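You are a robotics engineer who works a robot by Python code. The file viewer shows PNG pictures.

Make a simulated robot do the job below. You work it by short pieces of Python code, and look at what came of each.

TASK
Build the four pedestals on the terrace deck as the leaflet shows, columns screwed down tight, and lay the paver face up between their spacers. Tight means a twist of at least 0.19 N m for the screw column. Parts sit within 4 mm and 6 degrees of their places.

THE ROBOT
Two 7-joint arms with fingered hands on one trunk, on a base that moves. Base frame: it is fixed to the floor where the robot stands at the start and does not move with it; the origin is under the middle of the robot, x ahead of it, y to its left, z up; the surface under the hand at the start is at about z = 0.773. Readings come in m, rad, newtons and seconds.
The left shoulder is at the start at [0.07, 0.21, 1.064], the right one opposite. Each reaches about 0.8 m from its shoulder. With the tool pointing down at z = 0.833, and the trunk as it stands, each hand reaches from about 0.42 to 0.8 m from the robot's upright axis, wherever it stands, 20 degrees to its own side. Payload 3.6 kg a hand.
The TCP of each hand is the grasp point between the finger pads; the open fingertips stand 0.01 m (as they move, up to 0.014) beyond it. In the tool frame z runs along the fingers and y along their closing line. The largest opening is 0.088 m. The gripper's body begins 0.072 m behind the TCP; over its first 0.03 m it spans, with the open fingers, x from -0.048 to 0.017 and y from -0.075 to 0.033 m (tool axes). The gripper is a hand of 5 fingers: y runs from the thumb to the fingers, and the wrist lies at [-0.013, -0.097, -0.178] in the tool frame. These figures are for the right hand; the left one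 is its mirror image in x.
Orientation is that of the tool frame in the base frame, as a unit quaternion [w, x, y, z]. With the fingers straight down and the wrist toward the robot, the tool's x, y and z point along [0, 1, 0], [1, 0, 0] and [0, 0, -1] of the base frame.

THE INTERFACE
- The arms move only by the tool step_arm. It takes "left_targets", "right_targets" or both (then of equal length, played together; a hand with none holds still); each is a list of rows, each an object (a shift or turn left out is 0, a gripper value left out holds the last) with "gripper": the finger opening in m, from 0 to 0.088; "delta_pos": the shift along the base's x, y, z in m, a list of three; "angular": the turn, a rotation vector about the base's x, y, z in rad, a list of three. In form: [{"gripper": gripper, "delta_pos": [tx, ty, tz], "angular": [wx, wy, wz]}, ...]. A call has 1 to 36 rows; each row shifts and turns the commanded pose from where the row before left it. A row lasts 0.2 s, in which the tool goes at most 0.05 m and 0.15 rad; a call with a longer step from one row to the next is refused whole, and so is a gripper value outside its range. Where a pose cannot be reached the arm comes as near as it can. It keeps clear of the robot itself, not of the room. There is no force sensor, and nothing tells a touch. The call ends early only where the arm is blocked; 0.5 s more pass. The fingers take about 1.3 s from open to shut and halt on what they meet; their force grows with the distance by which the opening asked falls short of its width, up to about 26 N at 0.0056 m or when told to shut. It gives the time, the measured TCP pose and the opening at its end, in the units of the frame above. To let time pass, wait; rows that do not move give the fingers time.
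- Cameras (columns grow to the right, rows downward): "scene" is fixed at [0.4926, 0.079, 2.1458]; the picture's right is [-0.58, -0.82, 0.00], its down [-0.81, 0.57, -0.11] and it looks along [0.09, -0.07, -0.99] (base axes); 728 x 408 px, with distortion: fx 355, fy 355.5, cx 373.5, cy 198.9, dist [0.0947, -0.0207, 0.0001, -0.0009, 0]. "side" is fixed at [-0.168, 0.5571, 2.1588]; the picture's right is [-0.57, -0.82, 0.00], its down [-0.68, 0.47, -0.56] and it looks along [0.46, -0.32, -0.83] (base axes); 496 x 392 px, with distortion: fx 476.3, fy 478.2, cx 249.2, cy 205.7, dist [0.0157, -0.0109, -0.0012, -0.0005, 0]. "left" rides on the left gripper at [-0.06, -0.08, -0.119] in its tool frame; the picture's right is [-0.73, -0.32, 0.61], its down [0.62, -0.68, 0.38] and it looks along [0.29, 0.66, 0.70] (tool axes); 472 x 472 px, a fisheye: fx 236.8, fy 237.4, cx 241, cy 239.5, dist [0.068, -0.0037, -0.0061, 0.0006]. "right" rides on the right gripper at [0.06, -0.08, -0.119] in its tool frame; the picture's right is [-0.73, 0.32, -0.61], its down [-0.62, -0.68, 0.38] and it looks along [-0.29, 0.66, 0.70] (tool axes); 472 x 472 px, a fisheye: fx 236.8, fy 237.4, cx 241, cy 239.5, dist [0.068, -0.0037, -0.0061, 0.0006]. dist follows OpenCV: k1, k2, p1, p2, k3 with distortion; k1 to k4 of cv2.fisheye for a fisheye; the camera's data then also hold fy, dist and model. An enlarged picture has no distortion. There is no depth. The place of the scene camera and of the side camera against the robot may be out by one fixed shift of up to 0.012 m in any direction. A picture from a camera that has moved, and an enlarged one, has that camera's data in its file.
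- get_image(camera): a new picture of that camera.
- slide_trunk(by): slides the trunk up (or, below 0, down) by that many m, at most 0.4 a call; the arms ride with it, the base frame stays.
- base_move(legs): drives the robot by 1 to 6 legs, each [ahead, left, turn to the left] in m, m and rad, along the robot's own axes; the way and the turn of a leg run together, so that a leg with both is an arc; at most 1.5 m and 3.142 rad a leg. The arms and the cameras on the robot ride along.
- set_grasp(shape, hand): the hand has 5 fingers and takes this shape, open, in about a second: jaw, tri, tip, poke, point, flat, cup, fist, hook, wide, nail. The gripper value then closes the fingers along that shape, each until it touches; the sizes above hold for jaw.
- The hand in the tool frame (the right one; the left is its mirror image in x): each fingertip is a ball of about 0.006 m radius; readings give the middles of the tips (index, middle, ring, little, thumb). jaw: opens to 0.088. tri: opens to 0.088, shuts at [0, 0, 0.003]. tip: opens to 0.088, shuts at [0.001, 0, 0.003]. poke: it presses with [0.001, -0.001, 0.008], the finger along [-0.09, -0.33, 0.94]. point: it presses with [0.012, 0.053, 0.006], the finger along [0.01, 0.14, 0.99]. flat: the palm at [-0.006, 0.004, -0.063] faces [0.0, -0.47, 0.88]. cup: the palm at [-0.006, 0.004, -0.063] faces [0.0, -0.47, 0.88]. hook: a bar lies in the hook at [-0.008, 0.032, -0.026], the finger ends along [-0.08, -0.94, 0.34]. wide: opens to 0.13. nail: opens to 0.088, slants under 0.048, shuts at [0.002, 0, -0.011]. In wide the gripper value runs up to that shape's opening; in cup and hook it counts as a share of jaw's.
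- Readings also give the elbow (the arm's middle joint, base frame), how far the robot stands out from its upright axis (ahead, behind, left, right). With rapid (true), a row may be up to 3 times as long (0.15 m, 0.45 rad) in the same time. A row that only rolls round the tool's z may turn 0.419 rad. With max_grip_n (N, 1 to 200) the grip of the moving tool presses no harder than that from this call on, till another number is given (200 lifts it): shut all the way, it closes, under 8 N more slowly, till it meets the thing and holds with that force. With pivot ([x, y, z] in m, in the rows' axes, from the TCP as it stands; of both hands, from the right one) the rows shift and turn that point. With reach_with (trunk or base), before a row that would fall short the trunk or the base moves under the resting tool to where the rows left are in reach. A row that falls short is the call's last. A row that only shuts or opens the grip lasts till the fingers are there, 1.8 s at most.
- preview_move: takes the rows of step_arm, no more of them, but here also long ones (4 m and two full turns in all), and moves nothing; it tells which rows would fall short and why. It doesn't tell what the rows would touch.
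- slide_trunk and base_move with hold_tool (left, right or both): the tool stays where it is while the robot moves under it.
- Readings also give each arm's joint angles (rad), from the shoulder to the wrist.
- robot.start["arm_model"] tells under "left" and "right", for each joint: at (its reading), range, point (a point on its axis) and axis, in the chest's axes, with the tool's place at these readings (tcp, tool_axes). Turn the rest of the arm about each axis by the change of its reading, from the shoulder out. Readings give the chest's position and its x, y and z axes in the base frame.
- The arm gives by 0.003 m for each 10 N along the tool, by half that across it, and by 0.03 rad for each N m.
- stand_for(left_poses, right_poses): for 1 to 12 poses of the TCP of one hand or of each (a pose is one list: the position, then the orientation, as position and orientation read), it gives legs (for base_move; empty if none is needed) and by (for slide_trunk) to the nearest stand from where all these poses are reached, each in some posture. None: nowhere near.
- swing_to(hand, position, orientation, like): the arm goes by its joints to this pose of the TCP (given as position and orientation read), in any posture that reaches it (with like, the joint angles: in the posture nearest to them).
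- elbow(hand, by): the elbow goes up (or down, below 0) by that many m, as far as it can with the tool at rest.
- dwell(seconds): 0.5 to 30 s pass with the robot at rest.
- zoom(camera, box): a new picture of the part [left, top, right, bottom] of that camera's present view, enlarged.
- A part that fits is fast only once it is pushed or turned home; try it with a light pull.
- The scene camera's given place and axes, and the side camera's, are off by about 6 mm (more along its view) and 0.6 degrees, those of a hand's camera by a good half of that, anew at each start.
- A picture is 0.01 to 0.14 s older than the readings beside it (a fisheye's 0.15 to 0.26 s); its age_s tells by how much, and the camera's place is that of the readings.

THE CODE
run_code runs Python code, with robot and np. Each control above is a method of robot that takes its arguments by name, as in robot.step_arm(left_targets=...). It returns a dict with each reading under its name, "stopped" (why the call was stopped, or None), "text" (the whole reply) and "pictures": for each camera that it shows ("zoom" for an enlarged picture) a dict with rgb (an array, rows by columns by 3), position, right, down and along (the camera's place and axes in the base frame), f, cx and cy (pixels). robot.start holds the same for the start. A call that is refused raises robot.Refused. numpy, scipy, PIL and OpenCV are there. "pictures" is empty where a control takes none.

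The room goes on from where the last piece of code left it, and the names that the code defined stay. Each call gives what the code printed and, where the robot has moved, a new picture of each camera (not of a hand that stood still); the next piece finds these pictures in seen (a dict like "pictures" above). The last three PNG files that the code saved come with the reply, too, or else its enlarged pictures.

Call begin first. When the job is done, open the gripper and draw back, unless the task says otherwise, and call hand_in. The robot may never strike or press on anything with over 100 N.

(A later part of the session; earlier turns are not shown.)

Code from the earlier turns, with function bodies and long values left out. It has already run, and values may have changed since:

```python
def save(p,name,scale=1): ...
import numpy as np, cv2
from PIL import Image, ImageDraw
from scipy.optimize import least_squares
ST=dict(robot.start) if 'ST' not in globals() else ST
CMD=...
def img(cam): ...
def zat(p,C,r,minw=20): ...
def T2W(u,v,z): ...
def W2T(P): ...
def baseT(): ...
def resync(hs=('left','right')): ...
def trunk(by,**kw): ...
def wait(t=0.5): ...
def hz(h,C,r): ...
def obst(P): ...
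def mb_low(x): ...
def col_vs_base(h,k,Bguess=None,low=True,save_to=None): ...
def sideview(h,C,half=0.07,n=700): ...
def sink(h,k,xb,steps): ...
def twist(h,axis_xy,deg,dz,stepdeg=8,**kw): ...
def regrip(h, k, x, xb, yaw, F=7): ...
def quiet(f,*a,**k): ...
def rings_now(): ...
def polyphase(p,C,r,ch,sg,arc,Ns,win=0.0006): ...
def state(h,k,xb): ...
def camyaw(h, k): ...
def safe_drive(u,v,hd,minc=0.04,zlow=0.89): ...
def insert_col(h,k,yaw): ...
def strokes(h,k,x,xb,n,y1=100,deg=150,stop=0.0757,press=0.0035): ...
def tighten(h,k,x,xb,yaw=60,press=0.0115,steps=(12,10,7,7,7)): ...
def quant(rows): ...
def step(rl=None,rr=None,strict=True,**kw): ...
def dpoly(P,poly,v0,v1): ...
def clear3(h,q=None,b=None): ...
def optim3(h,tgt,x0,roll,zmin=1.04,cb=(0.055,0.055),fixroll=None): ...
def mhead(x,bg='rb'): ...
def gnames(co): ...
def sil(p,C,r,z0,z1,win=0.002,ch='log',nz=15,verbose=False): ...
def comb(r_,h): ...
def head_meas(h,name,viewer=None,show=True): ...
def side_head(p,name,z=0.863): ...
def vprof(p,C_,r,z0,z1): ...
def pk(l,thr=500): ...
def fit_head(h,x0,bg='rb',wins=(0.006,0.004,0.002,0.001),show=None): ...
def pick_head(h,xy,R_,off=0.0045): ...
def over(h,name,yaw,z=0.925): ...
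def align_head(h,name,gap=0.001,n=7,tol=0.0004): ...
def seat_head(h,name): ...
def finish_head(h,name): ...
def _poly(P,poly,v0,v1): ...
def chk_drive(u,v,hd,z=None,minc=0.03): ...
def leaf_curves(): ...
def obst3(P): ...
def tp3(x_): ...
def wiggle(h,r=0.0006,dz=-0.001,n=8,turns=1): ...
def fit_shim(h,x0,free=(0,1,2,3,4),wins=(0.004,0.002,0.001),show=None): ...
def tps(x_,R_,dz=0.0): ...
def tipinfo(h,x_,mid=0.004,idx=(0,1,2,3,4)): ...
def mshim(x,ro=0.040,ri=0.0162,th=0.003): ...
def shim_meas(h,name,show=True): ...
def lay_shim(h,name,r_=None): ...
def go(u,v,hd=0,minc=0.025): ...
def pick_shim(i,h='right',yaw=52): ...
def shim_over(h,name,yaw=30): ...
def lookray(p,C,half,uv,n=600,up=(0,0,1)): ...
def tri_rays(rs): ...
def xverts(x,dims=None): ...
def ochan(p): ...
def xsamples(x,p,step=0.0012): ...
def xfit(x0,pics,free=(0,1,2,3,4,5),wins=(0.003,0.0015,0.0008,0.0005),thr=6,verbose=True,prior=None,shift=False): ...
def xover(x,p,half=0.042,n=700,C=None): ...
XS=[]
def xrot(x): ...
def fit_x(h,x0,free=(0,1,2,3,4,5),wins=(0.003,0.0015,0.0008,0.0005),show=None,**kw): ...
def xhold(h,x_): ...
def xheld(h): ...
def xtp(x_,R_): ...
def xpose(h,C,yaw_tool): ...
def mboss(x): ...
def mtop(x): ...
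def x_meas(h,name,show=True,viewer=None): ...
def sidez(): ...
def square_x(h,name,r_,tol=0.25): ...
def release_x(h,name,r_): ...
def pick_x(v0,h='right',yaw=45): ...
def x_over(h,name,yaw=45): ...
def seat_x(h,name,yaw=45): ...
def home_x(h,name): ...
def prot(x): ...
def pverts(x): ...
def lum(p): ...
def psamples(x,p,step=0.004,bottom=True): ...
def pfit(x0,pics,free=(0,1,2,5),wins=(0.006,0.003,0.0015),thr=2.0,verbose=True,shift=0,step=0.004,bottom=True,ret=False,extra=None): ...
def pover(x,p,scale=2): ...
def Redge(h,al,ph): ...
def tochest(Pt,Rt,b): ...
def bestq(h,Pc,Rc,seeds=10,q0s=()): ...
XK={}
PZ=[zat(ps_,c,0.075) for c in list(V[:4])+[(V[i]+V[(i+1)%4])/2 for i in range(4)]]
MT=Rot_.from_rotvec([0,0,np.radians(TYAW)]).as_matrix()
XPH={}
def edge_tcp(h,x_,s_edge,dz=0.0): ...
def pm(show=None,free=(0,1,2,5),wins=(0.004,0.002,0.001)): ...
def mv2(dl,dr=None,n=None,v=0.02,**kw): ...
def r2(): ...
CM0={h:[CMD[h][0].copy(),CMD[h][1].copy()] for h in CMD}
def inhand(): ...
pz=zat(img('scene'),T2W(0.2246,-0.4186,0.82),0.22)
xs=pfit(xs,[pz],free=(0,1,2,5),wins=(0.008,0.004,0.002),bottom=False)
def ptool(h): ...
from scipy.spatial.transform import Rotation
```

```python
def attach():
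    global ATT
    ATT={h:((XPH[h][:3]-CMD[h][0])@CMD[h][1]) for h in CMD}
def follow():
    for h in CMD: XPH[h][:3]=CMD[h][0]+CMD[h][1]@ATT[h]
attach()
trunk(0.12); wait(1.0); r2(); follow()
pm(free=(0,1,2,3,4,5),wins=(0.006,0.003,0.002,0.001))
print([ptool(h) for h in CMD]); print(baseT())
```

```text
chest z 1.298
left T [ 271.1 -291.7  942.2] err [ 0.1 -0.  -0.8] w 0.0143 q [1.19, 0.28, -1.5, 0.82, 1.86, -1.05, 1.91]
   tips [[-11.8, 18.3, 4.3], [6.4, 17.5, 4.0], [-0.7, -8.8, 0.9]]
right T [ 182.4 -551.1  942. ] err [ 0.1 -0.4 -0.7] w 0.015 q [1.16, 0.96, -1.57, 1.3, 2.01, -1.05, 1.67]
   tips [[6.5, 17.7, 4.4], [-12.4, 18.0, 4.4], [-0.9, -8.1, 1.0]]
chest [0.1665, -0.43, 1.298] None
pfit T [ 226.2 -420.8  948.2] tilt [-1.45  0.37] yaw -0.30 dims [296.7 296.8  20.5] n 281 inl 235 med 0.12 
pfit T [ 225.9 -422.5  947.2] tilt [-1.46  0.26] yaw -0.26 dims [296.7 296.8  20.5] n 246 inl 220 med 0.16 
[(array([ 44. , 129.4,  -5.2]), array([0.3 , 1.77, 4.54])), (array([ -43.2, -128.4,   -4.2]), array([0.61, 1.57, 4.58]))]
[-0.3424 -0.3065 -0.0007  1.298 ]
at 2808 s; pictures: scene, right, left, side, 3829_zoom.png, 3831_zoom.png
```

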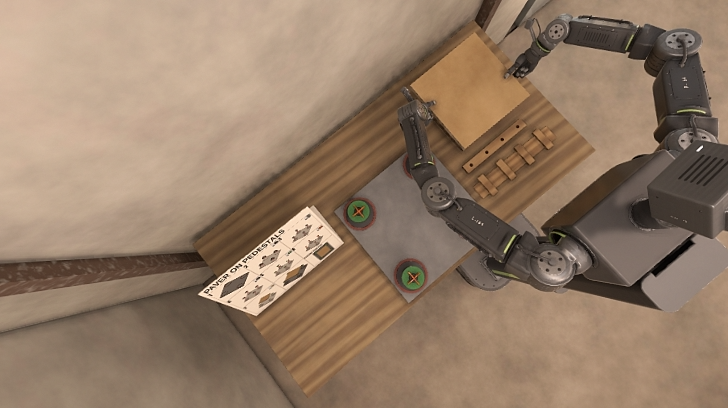

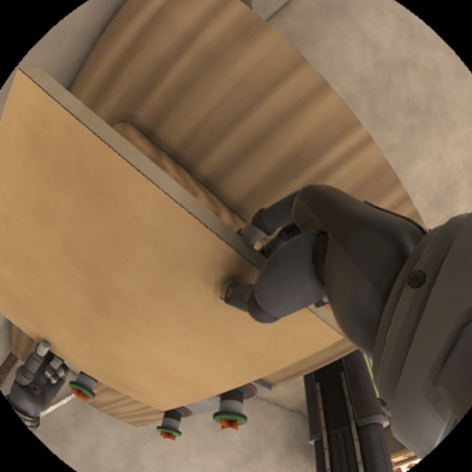

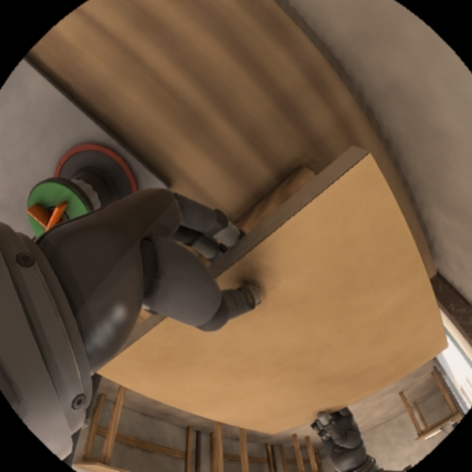

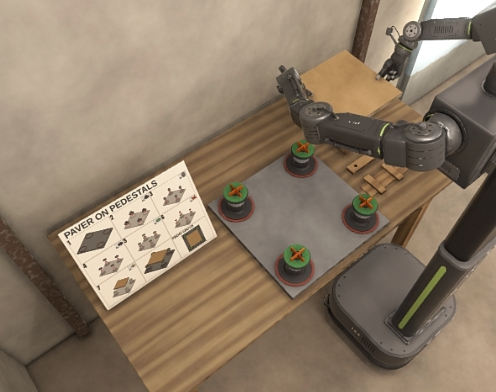

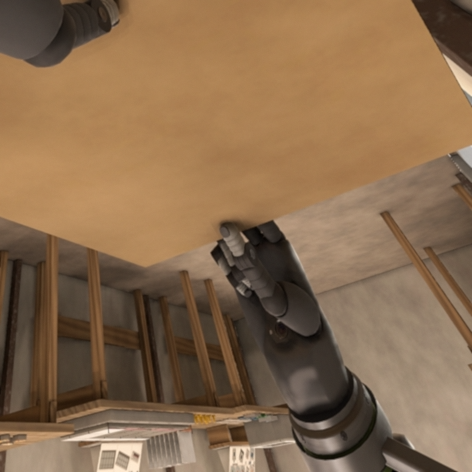

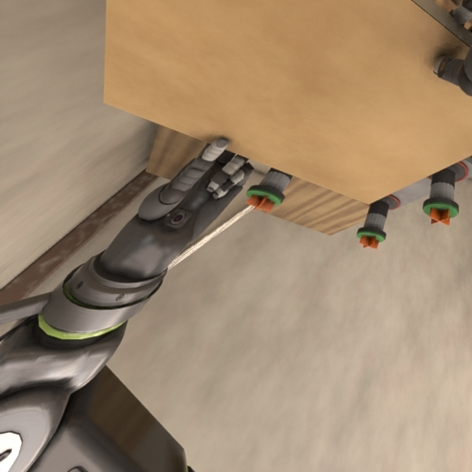

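```python
attach()
b=baseT(); 
tgtb=np.array([b[0]-0.226+0.0006, b[1]+0.4215-0.0007]); print(tgtb)
print(chk_drive(tgtb[0],b[1],0,minc=0.02))
print(chk_drive(tgtb[0],tgtb[1],0,minc=0.02))
go(tgtb[0],b[1],0,minc=0.015); wait(0.8); r2(); follow()
pm(free=(0,1,2,3,4,5),wins=(0.006,0.003,0.002,0.001))
print([ptool(h) for h in CMD]); print(baseT())
```

```text
[-0.5678  0.1143]
{'sheet': (0.333, 'left', 'fore'), 'strut': (0.413, 'left', 'fore'), 'foot': (0.456, 'left', 'fore'), 'ped': (0.043, 'left', 'fing'), 'wall': (0.133, 'left', 'cam'), 'body': (0.059,)}
True
{'sheet': (0.134, 'left', 'fing'), 'strut': (0.183, 'left', 'cam'), 'foot': (0.163, 'left', 'fing'), 'ped': (0.008, 'left', 'tips'), 'wall': (0.133, 'left', 'cam'), 'body': (0.059,)}
False
{'sheet': (0.333, 'left', 'fore'), 'strut': (0.413, 'left', 'fore'), 'foot': (0.456, 'left', 'fore'), 'ped': (0.043, 'left', 'fing'), 'wall': (0.133, 'left', 'cam'), 'body': (0.059,)}
base now [-0.5664 -0.3061] head 0.05 z 1.2983
left T [  46.5 -289.7  943.2] err [-1.2 -0.9  0.1] w 0.0143 q [1.19, 0.29, -1.5, 0.82, 1.87, -1.05, 1.92]
   tips [[-11.8, 18.3, 4.3], [6.1, 19.4, 3.6], [-0.7, -8.8, 0.9]]
right T [ -40.6 -550.5  942.4] err [ 0.3 -1.1  0.2] w 0.015 q [1.15, 0.96, -1.57, 1.3, 2.02, -1.04, 1.67]
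   tips [[6.5, 17.7, 4.4], [-12.7, 19.0, 5.5], [-0.9, -9.1, 1.6]]
chest [-0.0564, -0.4472, 1.2972] None
pfit T [   2.6 -417.9  947. ] tilt [-1.84  0.13] yaw -0.35 dims [296.7 296.8  20.5] n 290 inl 252 med 0.11 
pfit T [   2.7 -421.7  946.7] tilt [-1.94  0.52] yaw -0.29 dims [296.7 296.8  20.5] n 241 inl 231 med 0.11 
[(array([ 44.2, 129.4,  -4.7]), array([0.01, 2.29, 4.75])), (array([ -43.1, -127.9,   -4.5]), array([0.95, 2.07, 4.61]))]
[-0.566  -0.3064  0.0008  1.2972]
at 2812 s; pictures: scene, right, left, side, 3836_zoom.png, 3838_zoom.png
```

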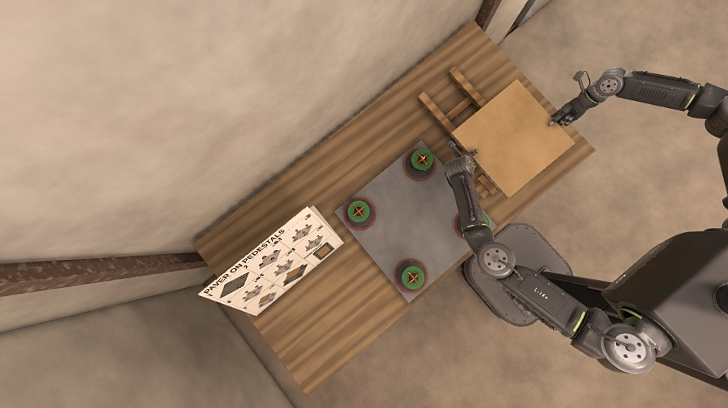

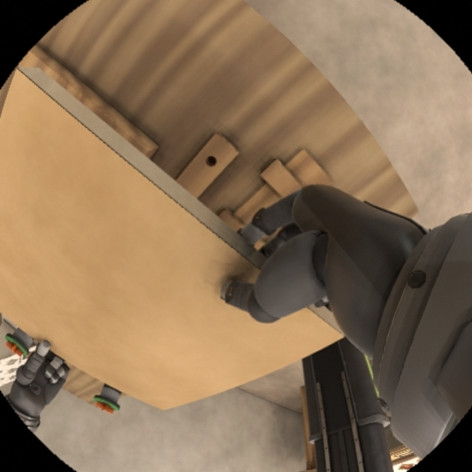

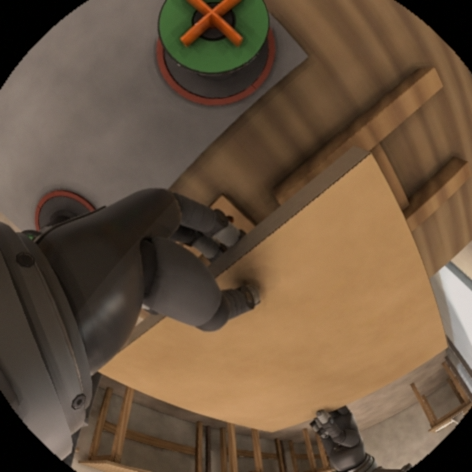

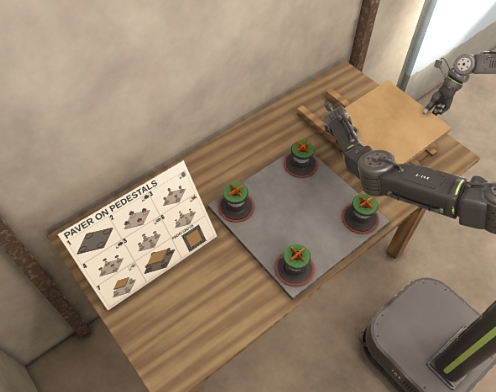

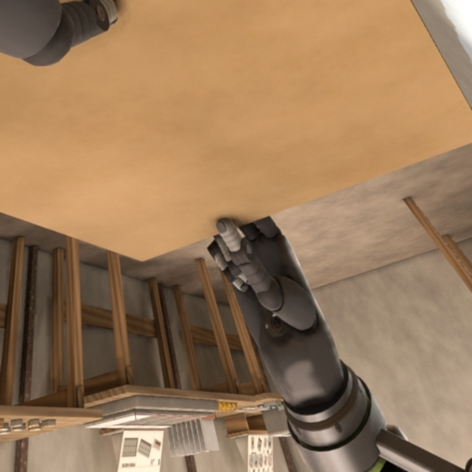

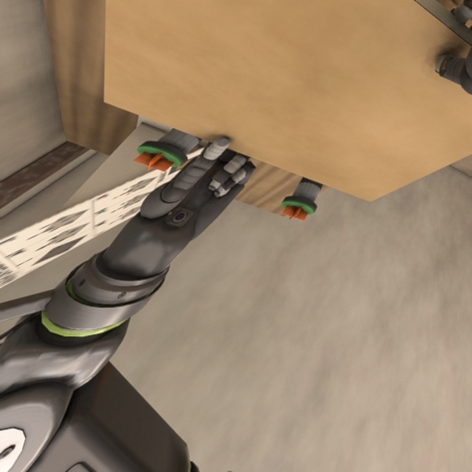

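```python
def corners(x):
    V=np.array([W2T(v) for v in pverts(x)])*1e3
    return V.round(1)
print(corners(XPH['left'])); print(corners(XPH['right']))
print(chk_drive(-0.568,0.113,0,minc=0.02))
```

```text
[[-146.6 -565.4  943. ]
 [ 150.  -567.2  952.4]
 [ 151.8 -270.4  951.1]
 [-144.7 -268.6  941.6]
 [-145.9 -565.5  922.5]
 [ 150.6 -567.3  931.9]
 [ 152.4 -270.5  930.6]
 [-144.1 -268.7  921.2]]
[[-146.3 -569.3  943.4]
 [ 150.2 -570.8  953.3]
 [ 151.7 -274.   949.9]
 [-144.8 -272.6  940.1]
 [-145.7 -569.6  923. ]
 [ 150.9 -571.   932.8]
 [ 152.4 -274.2  929.4]
 [-144.1 -272.8  919.6]]
{'sheet': (0.134, 'left', 'fing'), 'strut': (0.182, 'left', 'cam'), 'foot': (0.163, 'left', 'fing'), 'ped': (0.03, 'right', 'fing'), 'wall': (0.357, 'left', 'cam'), 'body': (0.198,)}
True
at 2812 s; pictures: none, as the robot has not moved
```

```python
attach()
go(-0.568,0.113,0,minc=0.02); wait(0.8); r2(); follow()
pm(free=(0,1,2,3,4,5),wins=(0.006,0.003,0.002,0.001))
print([ptool(h) for h in CMD]); print(baseT())
pz=zat(img('scene'),T2W(0,0,0.9),0.24)
xs=XPH['left'].copy(); xs=pfit(xs,[pz],free=(0,1,2,5),wins=(0.008,0.004,0.002),bottom=False)
save(pover(xs,pz),'a.png')
```

```text
{'sheet': (0.134, 'left', 'fing'), 'strut': (0.182, 'left', 'cam'), 'foot': (0.163, 'left', 'fing'), 'ped': (0.03, 'right', 'fing'), 'wall': (0.357, 'left', 'cam'), 'body': (0.198,)}
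base now [-0.5673  0.1118] head -0.13 z 1.2972
left T [ 44.1 128.  941.7] err [-0.8  1.4 -1.4] w 0.0144 q [1.19, 0.29, -1.5, 0.83, 1.87, -1.05, 1.92]
   tips [[-11.8, 18.3, 4.3], [6.1, 19.4, 3.6], [-0.7, -8.8, 0.9]]
right T [ -43.1 -130.7  942. ] err [0.2 2.1 0.4] w 0.0151 q [1.15, 0.96, -1.57, 1.29, 2.02, -1.05, 1.67]
   tips [[7.6, 19.2, 3.7], [-12.7, 19.0, 5.5], [-1.6, -7.9, 0.5]]
chest [-0.09, -0.029, 1.2978] None
pfit T [  0.1  -2.3 947.5] tilt [-1.73  0.36] yaw -0.28 dims [296.7 296.8  20.5] n 291 inl 259 med 0.11 
pfit T [  0.2  -4.9 946. ] tilt [-1.9  0.3] yaw -0.22 dims [296.7 296.8  20.5] n 251 inl 232 med 0.10 
[(array([ 43.9, 129.1,  -4.7]), array([0.15, 2.33, 4.56])), (array([ -43.1, -128. ,   -3.9]), array([0.99, 1.96, 4.36]))]
[-0.5673  0.1131 -0.0021  1.2978]
pfit T [ -0.   -1.6 950.1] tilt [-1.73  0.36] yaw -0.07 dims [296.7 296.8  20.5] n 289 inl 269 med 0.15
at 2815 s; pictures: scene, right, left, side, a.png
```

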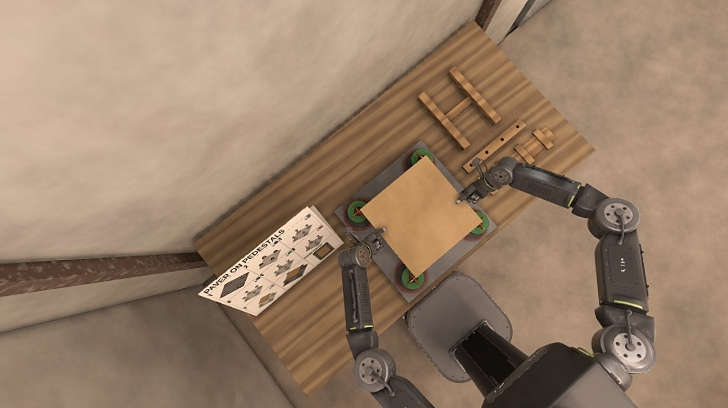

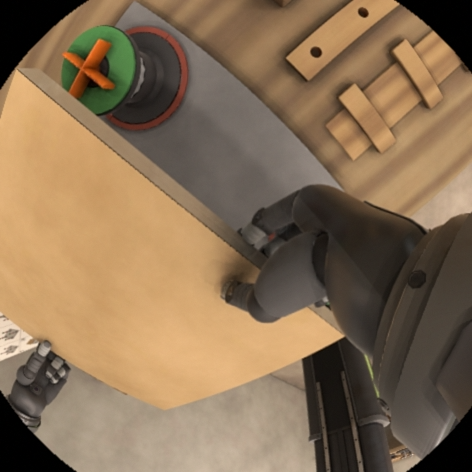

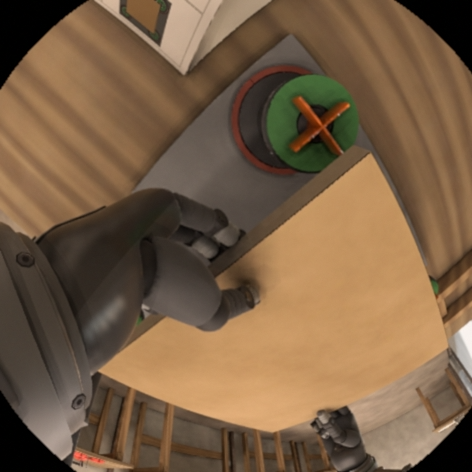

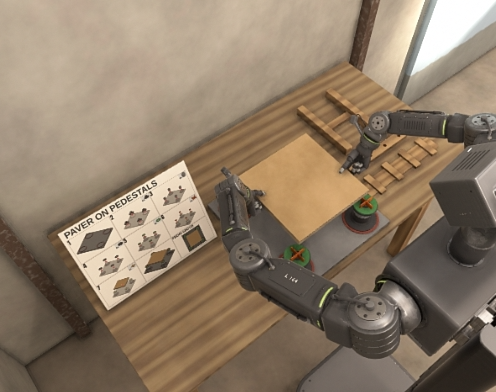

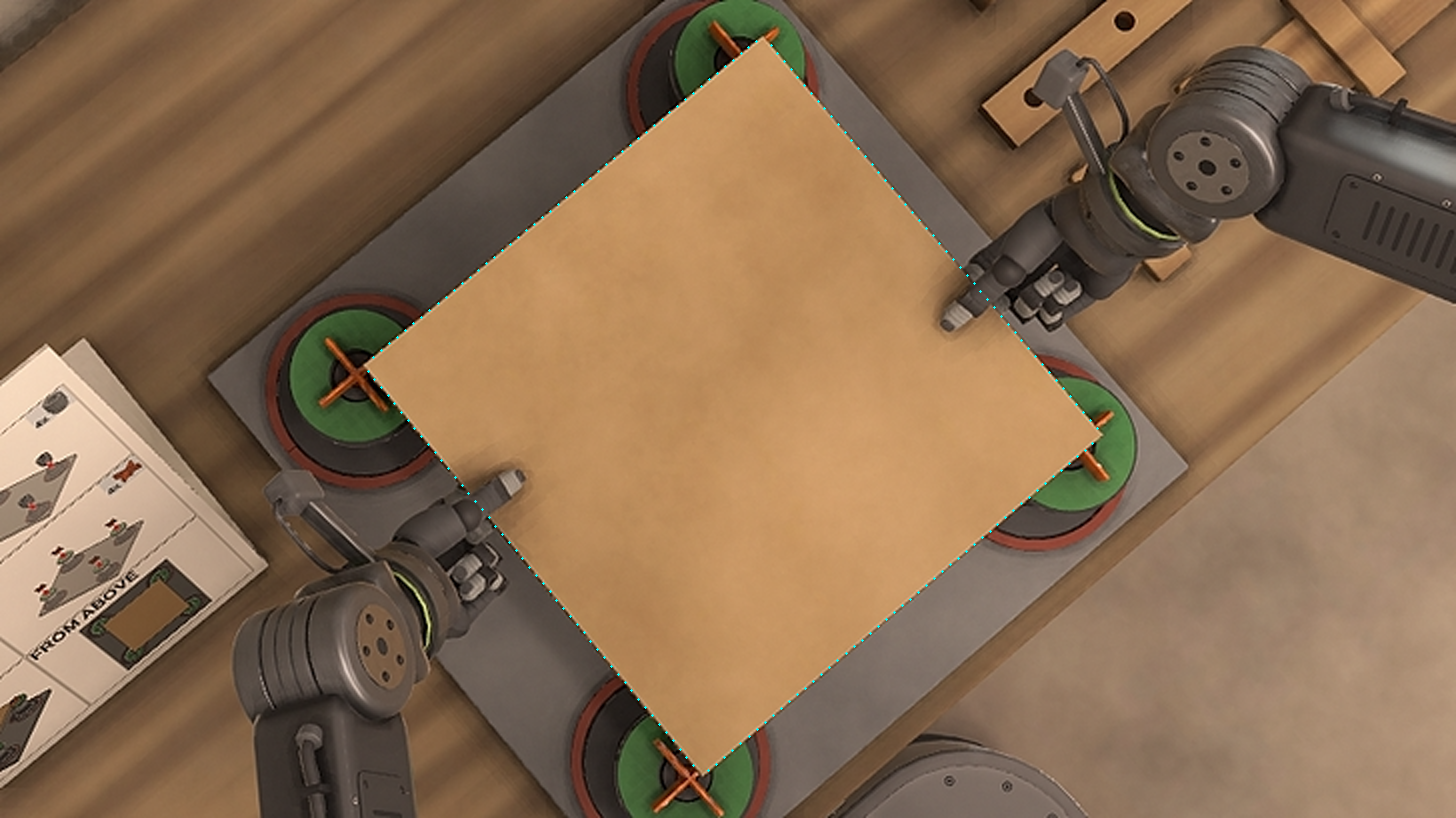

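```python
def rig(d=(0,0,0),rv=(0,0,0),n=None,v=0.005,**kw):
    C=(XPH['left'][:3]+XPH['right'][:3])/2
    d=MT@np.array(d,float); w=MT@np.radians(np.array(rv,float)); Q=Rotation.from_rotvec(w).as_matrix()
    D={h:(Q@(CMD[h][0]-C)+C+d-CMD[h][0]) for h in CMD}
    if n is None: n=max(2,int(np.ceil(max(np.linalg.norm(x) for x in D.values())/v)),int(np.ceil(np.linalg.norm(w)/0.008)))
    attach()
    rows={h:[{'delta_pos':(D[h]/n).tolist(),'angular':(w/n).tolist()} for i in range(n)] for h in D}
    step(rows['left'],rows['right'],**kw); follow()
    for h in XPH:
        XPH[h][3]+=np.radians(-rv[1])/10*SG[0]; XPH[h][4]+=np.radians(rv[0])/10*SG[1]; XPH[h][5]+=np.radians(rv[2])/10
x=XPH['left'].copy(); x[3:6]=0; x[3]=0.001
a=Rotation.from_matrix(MT.T@prot(x)).as_rotvec(); x[3]=0; x[4]=0.001
b=Rotation.from_matrix(MT.T@prot(x)).as_rotvec(); print(a,b)
print(np.degrees(Rotation.from_matrix(MT.T@prot(XPH['left'])).as_rotvec()),np.degrees(Rotation.from_matrix(MT.T@prot(XPH['right'])).as_rotvec()))
```

```text
[0.0008 0.01   0.    ] [-0.01    0.0008 -0.    ]
[-0.4884 -1.7031 -0.2797] [-0.4454 -1.8685 -0.2226]
at 2815 s; pictures: none, as the robot has not moved
```

```python
def setrot(x,Rn):
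    def f(z):
        y=x.copy(); y[3:6]=z; return Rotation.from_matrix(prot(y).T@Rn).as_rotvec()
    x[3:6]=least_squares(f,x[3:6],x_scale=1e-3).x
def prv(x): return np.degrees(Rotation.from_matrix(MT.T@prot(x)).as_rotvec()).round(2)
def rig(d=(0,0,0),rv=(0,0,0),n=None,v=0.005,**kw):
    C=(XPH['left'][:3]+XPH['right'][:3])/2
    d=MT@np.array(d,float); w=MT@np.radians(np.array(rv,float)); Q=Rotation.from_rotvec(w).as_matrix()
    D={h:(Q@(CMD[h][0]-C)+C+d-CMD[h][0]) for h in CMD}
    if n is None: n=max(2,int(np.ceil(max(np.linalg.norm(x) for x in D.values())/v)),int(np.ceil(np.linalg.norm(w)/0.008)))
    attach()
    rows={h:[{'delta_pos':(D[h]/n).tolist(),'angular':(w/n).tolist()} for i in range(n)] for h in D}
    step(rows['left'],rows['right'],**kw); follow()
    for h in XPH: setrot(XPH[h],Q@prot(XPH[h]))
def meas(showit=True):
    global XS,PZ,PD
    pm(free=(0,1,2,3,4,5),wins=(0.005,0.003,0.002,0.001))
    print('rot',prv(XPH['left']),prv(XPH['right']),'inhand',[ptool(h)[0] for h in CMD])
    PZ=zat(img('scene'),T2W(0,0,0.89),0.26)
    XS=XPH['left'].copy(); XS[3:5]=(XPH['left'][3:5]+XPH['right'][3:5])/2
    XS=pfit(XS,[PZ],free=(0,1,2,5),wins=(0.006,0.003,0.0015),bottom=False)
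    if showit: save(pover(XS,PZ),'a.png')
rig((0,0,-0.015),(0.45,1.8,0.1)); wait(0.6); r2(); meas()
```

```text
left T [ 39.5 129.  929.3] err [-4.9  2.3  1.6] w 0.0147 q [1.17, 0.26, -1.5, 0.77, 1.87, -1.07, 1.9]
   tips [[-11.8, 18.3, 4.3], [6.1, 19.4, 3.6], [-0.9, -7.8, 1.9]]
right T [ -45.7 -131.6  928.8] err [-2.5  1.2  1.8] w 0.0148 q [1.13, 0.93, -1.56, 1.25, 2.03, -1.06, 1.65]
   tips [[7.6, 19.2, 3.7], [-12.7, 19.0, 5.5], [-1.8, -8.2, 0.4]]
chest [-0.0901, -0.0291, 1.2978] None
pfit T [  0.8  -2.3 932.1] tilt [-0.16 -0.03] yaw 0.09 dims [296.7 296.8  20.5] n 297 inl 254 med 0.13 
pfit T [ -1.1  -4.8 930.9] tilt [-0.12 -0.01] yaw 0.27 dims [296.7 296.8  20.5] n 251 inl 230 med 0.10 
rot [ 0.02 -0.16  0.09] [ 0.   -0.12  0.27] inhand [array([ 43.8, 128.9,  -4.6]), array([ -42.8, -127.8,   -3.7])]
pfit T [ -3.2  -1.  936.7] tilt [-0.14 -0.02] yaw 0.25 dims [296.7 296.8  20.5] n 288 inl 272 med 0.15
at 2818 s; pictures: scene, right, left, side, a.png
```

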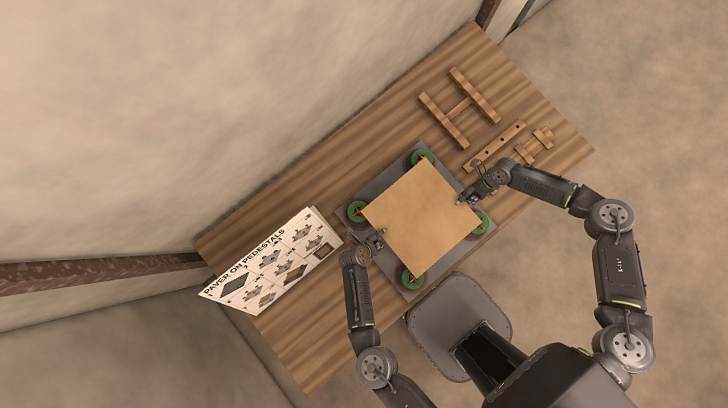

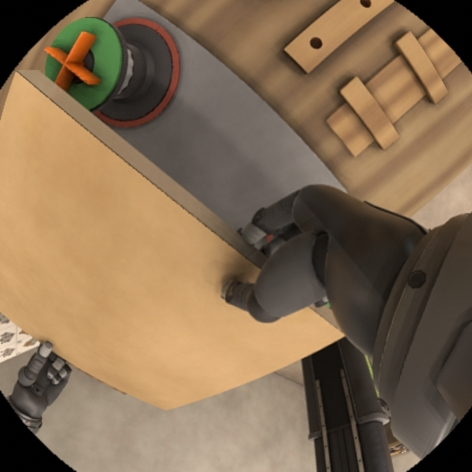

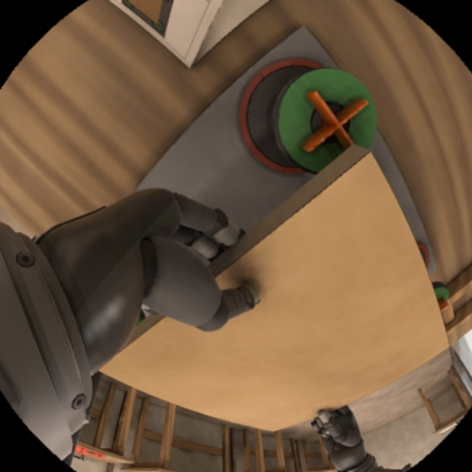

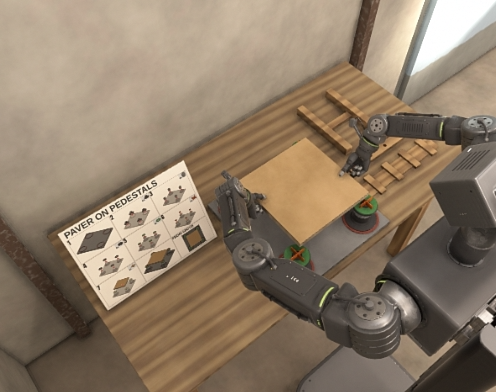

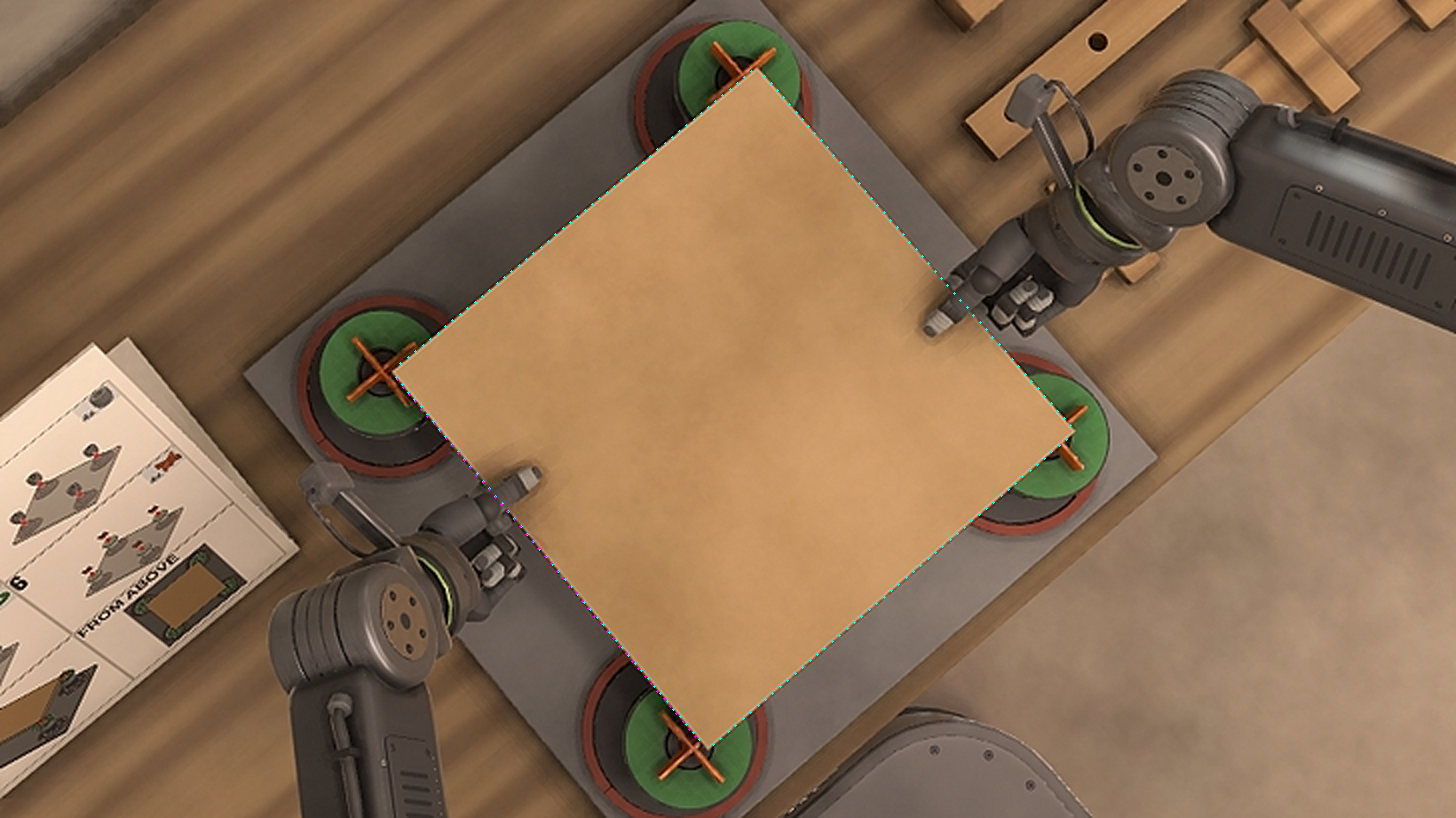

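```python
rig((0.003,0.0,0),(0,0.1,-0.2),n=3); wait(0.5); r2(); meas(False)
attach(); trunk(-0.022); wait(0.8); follow(); r2(); meas()
```

```text
left T [ 44.6 128.2 929.1] err [-3.2  1.7  1.5] w 0.015 q [1.17, 0.24, -1.49, 0.72, 1.88, -1.09, 1.87]
   tips [[-11.8, 18.3, 4.3], [6.1, 19.4, 3.6], [-0.9, -7.8, 1.9]]
right T [ -42.7 -130.4  929.4] err [-2.   2.2  2.3] w 0.0152 q [1.13, 0.92, -1.56, 1.23, 2.03, -1.07, 1.65]
   tips [[7.6, 19.2, 3.7], [-12.7, 19.0, 5.5], [-1.8, -8.2, 0.4]]
chest [-0.0899, -0.0291, 1.2978] None
pfit T [  3.1  -2.  932.1] tilt [0.06 0.01] yaw -0.42 dims [296.7 296.8  20.5] n 295 inl 248 med 0.13 
pfit T [  2.4  -5.2 931.4] tilt [-0.27 -0.15] yaw -0.20 dims [296.7 296.8  20.5] n 249 inl 228 med 0.10 
rot [-0.    0.06 -0.42] [ 0.13 -0.28 -0.2 ] inhand [array([ 43.8, 128.9,  -4.5]), array([ -42.7, -127.6,   -3.8])]
pfit T [  0.5  -0.9 936.6] tilt [-0.1  -0.07] yaw -0.07 dims [296.7 296.8  20.5] n 287 inl 256 med 0.16 
pfit T [  3.2  -1.8 931.9] tilt [-0.   -0.08] yaw -0.42 dims [296.7 296.8  20.5] n 300 inl 265 med 0.16 
pfit T [  3.7  -5.8 931.8] tilt [-0.18 -0.07] yaw -0.22 dims [296.7 296.8  20.5] n 244 inl 223 med 0.12 
rot [ 0.08 -0.01 -0.42] [ 0.06 -0.18 -0.22] inhand [array([ 43.7, 128.6,  -4.5]), array([ -44. , -127. ,   -4.4])]
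pfit T [  0.1  -0.8 915.3] tilt [-0.09 -0.08] yaw -0.19 dims [296.7 296.8  20.5] n 288 inl 266 med 0.17 
Traceback (most recent call last):
  File "code215", line 2, in <module>
    attach(); trunk(-0.022); wait(0.8); follow(); r2(); meas()
              ~~~~~^^^^^^^^
TypeError: cannot unpack non-iterable NoneType object
at 2821 s; pictures: scene, right, left, side, a.png
```

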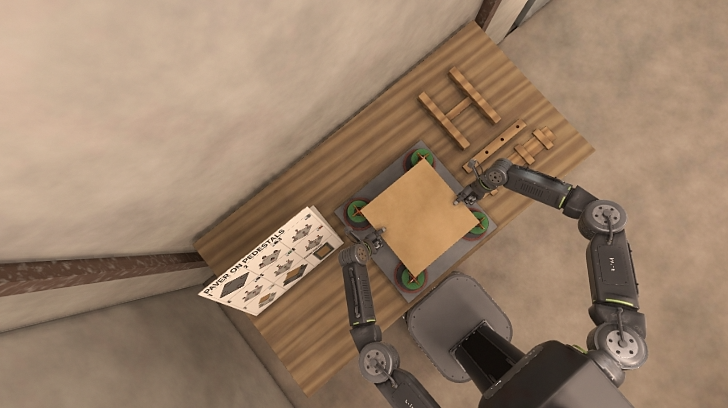

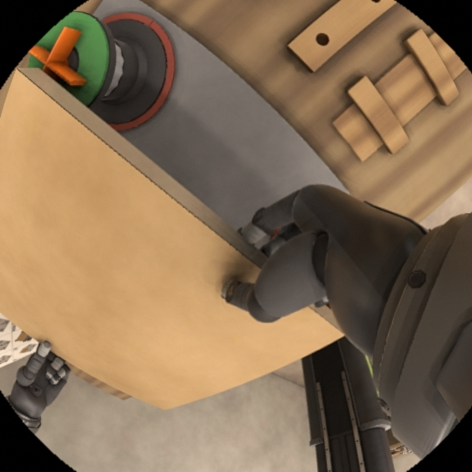

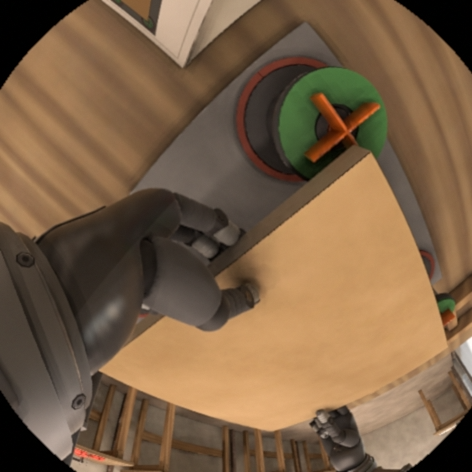

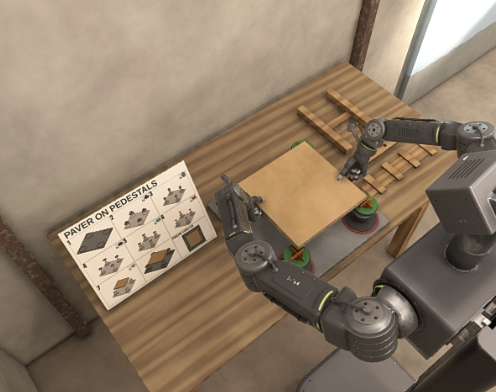

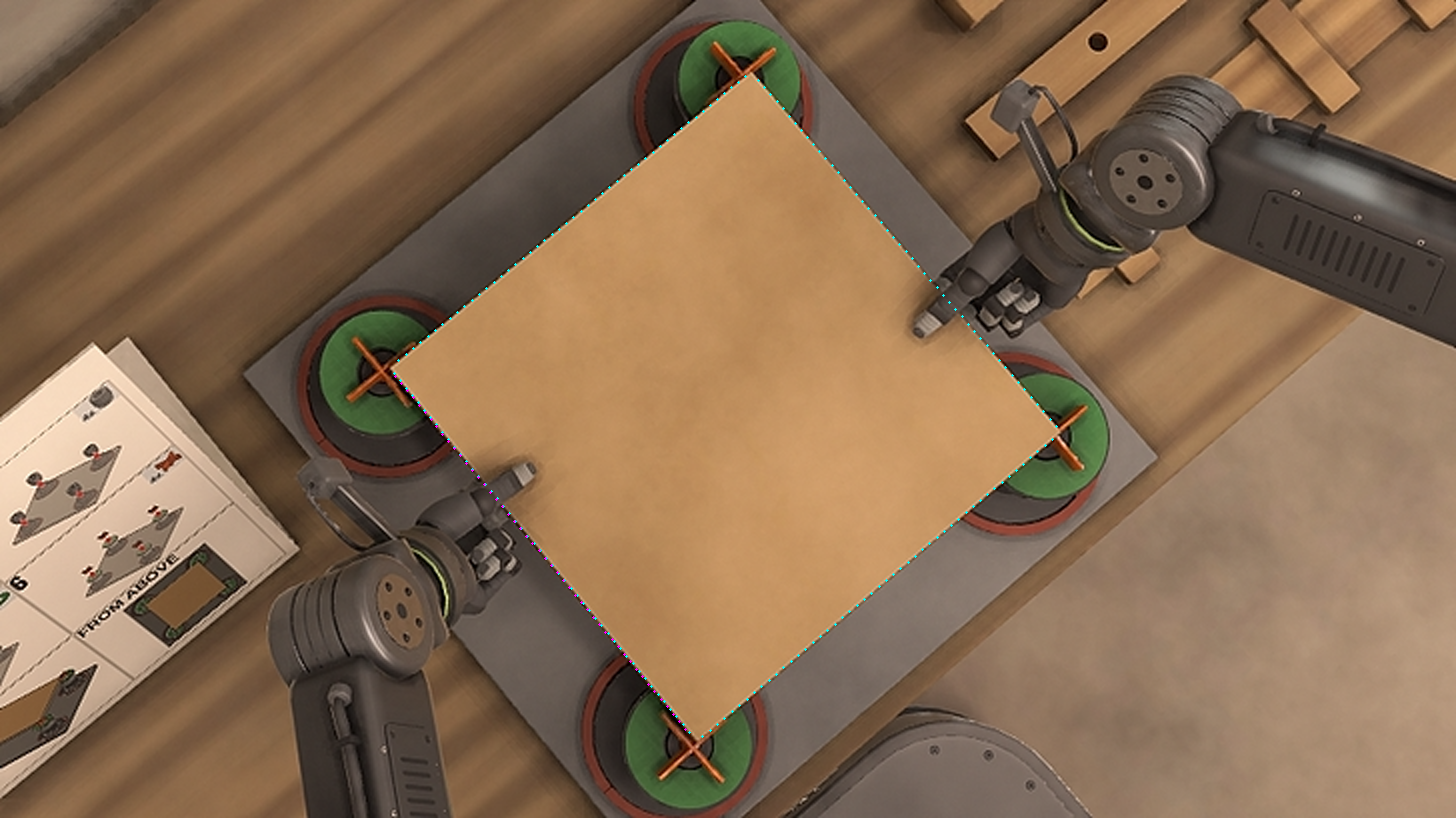

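```python
import types
pmeas=meas
mine={'r2','attach','follow','rig','corners','inhand','ptool','prv','setrot','mv2','XS','PZ','S','meas','ATT','CM0'}
def names(c):
    s=set(c.co_names)
    for k in c.co_consts:
        if isinstance(k,types.CodeType): s|=names(k)
    return s
for k,f in list(globals().items()):
    if isinstance(f,types.FunctionType) and k not in mine and k!='pmeas':
        n=names(f.__code__)&mine
        if n: print(k,n)
def meas(h):
    q=ST[h+'_orientation']
    return np.array(ST[h+'_position'],float), Rotation.from_quat([q[1],q[2],q[3],q[0]]).as_matrix()
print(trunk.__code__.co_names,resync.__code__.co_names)
wait(0.5); resync(); follow(); r2(); pmeas(False)
```

```text
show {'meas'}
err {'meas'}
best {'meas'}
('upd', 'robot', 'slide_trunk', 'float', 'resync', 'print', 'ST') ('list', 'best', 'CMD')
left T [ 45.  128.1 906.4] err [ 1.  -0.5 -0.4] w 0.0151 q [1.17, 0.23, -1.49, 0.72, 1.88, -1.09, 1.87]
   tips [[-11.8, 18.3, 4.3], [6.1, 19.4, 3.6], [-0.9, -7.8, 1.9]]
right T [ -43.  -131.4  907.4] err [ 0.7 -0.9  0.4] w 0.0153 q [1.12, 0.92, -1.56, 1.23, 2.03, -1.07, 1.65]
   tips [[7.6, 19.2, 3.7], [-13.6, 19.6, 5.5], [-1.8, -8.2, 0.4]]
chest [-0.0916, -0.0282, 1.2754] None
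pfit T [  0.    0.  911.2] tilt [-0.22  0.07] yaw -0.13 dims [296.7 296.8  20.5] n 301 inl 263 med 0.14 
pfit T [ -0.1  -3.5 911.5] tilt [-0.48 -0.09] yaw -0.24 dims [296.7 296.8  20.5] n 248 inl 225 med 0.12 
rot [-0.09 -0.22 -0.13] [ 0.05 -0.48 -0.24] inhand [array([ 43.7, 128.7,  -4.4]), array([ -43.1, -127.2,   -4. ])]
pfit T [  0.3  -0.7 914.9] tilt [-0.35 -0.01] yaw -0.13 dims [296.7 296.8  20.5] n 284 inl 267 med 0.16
at 2821 s; pictures: scene, side, 3876_zoom.png, 3878_zoom.png, 3880_zoom.png
```

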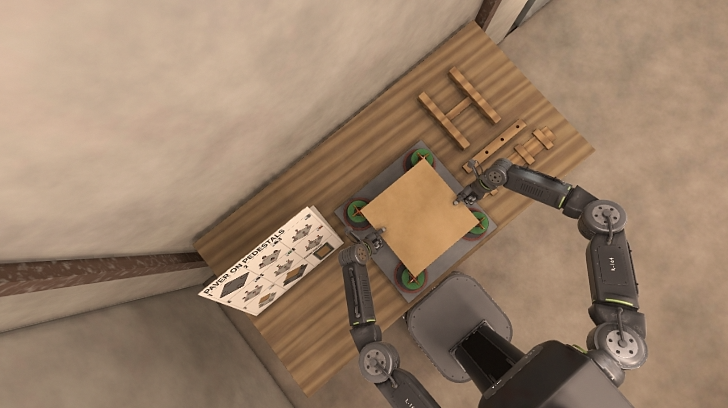

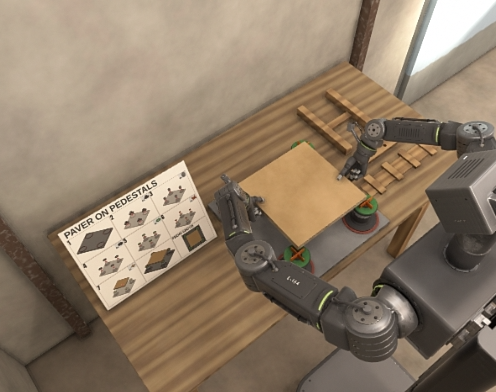

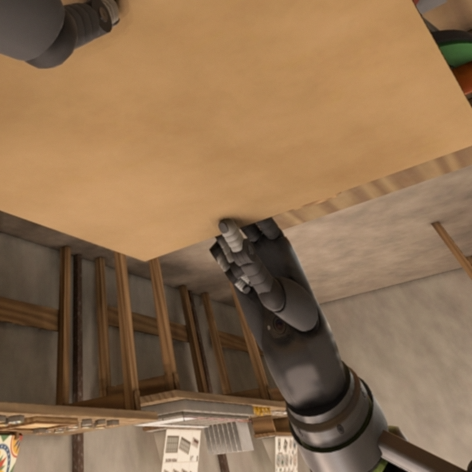

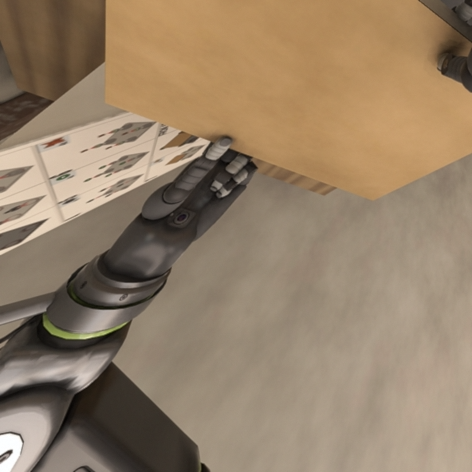

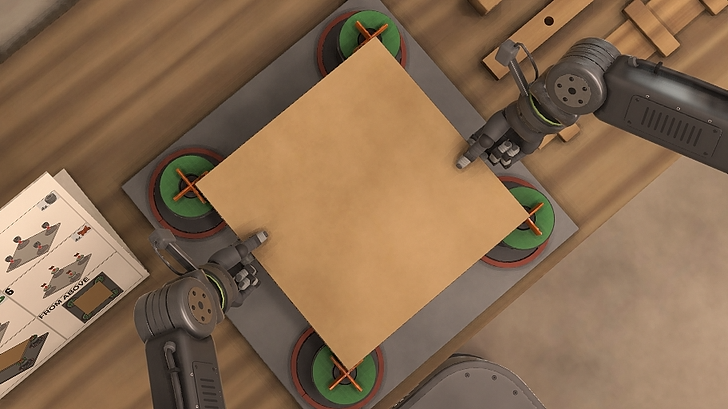

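```python
print({k:np.round(v,4).tolist() for k,v in XK.items()})
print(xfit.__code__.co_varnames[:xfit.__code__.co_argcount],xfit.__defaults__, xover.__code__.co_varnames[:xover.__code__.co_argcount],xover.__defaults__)
def cornerview():
    T=[]; out={}
    for h,k in(('left','FL'),('right','FR')):
        x0=np.array(XK[k],float).copy()
        pw,pzz=hz(h,x0[:3],0.045)
        out[h]=(pw,pzz); T.append(pzz['rgb'])
    return out,T
CV,T_=cornerview()
save(np.hstack([np.array(Image.fromarray(t).resize((800,800),Image.LANCZOS)) for t in T_]),'a.png')
```

```text
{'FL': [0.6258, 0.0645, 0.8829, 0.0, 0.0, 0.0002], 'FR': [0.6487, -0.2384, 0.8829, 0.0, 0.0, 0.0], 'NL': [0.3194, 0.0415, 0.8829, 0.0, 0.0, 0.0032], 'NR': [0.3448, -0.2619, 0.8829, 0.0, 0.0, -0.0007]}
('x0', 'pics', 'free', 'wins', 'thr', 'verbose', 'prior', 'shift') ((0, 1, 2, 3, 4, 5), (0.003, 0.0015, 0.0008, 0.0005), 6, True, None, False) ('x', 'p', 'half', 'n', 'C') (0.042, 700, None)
at 2821 s; pictures: a.png
```

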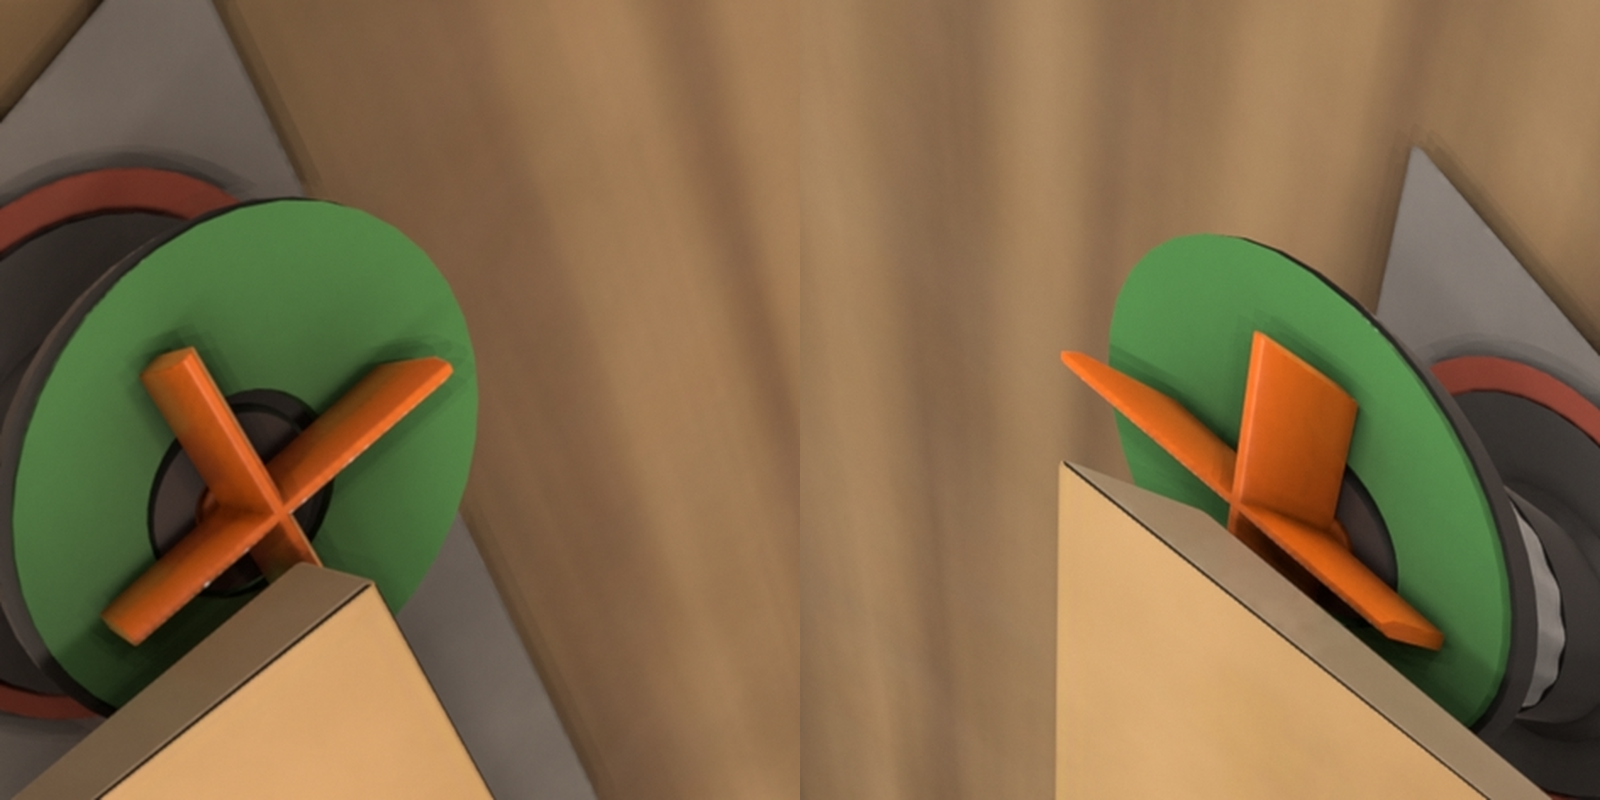

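```python
XKH={}
def gaps(CV,show=True):
    T=[]
    for h,k,ci in(('left','FL',6),('right','FR',5)):
        pw,pzz=CV[h]
        x0=XKH.get(h,np.array(XK[k],float)).copy()
        x=xfit(x0,[pzz],free=(0,1,2),wins=(0.004,0.002,0.001,0.0005)); 
        if isinstance(x,tuple): x=x[0]
        XKH[h]=x
        xp_=pfit(XPH[h],[pw,pzz],free=(0,1,2,3,4,5),wins=(0.002,0.001),step=0.002,verbose=False)
        c=pverts(xp_)[ci]
        print(h,'cross T',(W2T(x[:3])*1e3).round(1),'paver bottom corner rel. cross top centre (u,v,z)',((c-x[:3])@MT*1e3).round(1))
        T.append(np.array(Image.fromarray(pover(xp_,pzz)['rgb'].astype(np.uint8)).resize((700,700))))
        o=xover(x,pzz); T.append(o['rgb'] if isinstance(o,dict) else o)
    if show: save(np.vstack([np.hstack(T[:2]),np.hstack(T[2:])]),'a.png')
gaps(CV)
```

```text
xfit T [153.5 151.6 881.3] tilt [0. 0.] yaw 0.13 n 142 inl 134 med 0.06  
left cross T [153.5 151.6 881.3] paver bottom corner rel. cross top centre (u,v,z) [-4.8 -3.7  9.7]
xfit T [ 152.8 -153.8  882.3] tilt [0. 0.] yaw 0.03 n 126 inl 119 med 0.07  
right cross T [ 152.8 -153.8  882.3] paver bottom corner rel. cross top centre (u,v,z) [-5.9  1.4  9.4]
at 2821 s; pictures: a.png
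```

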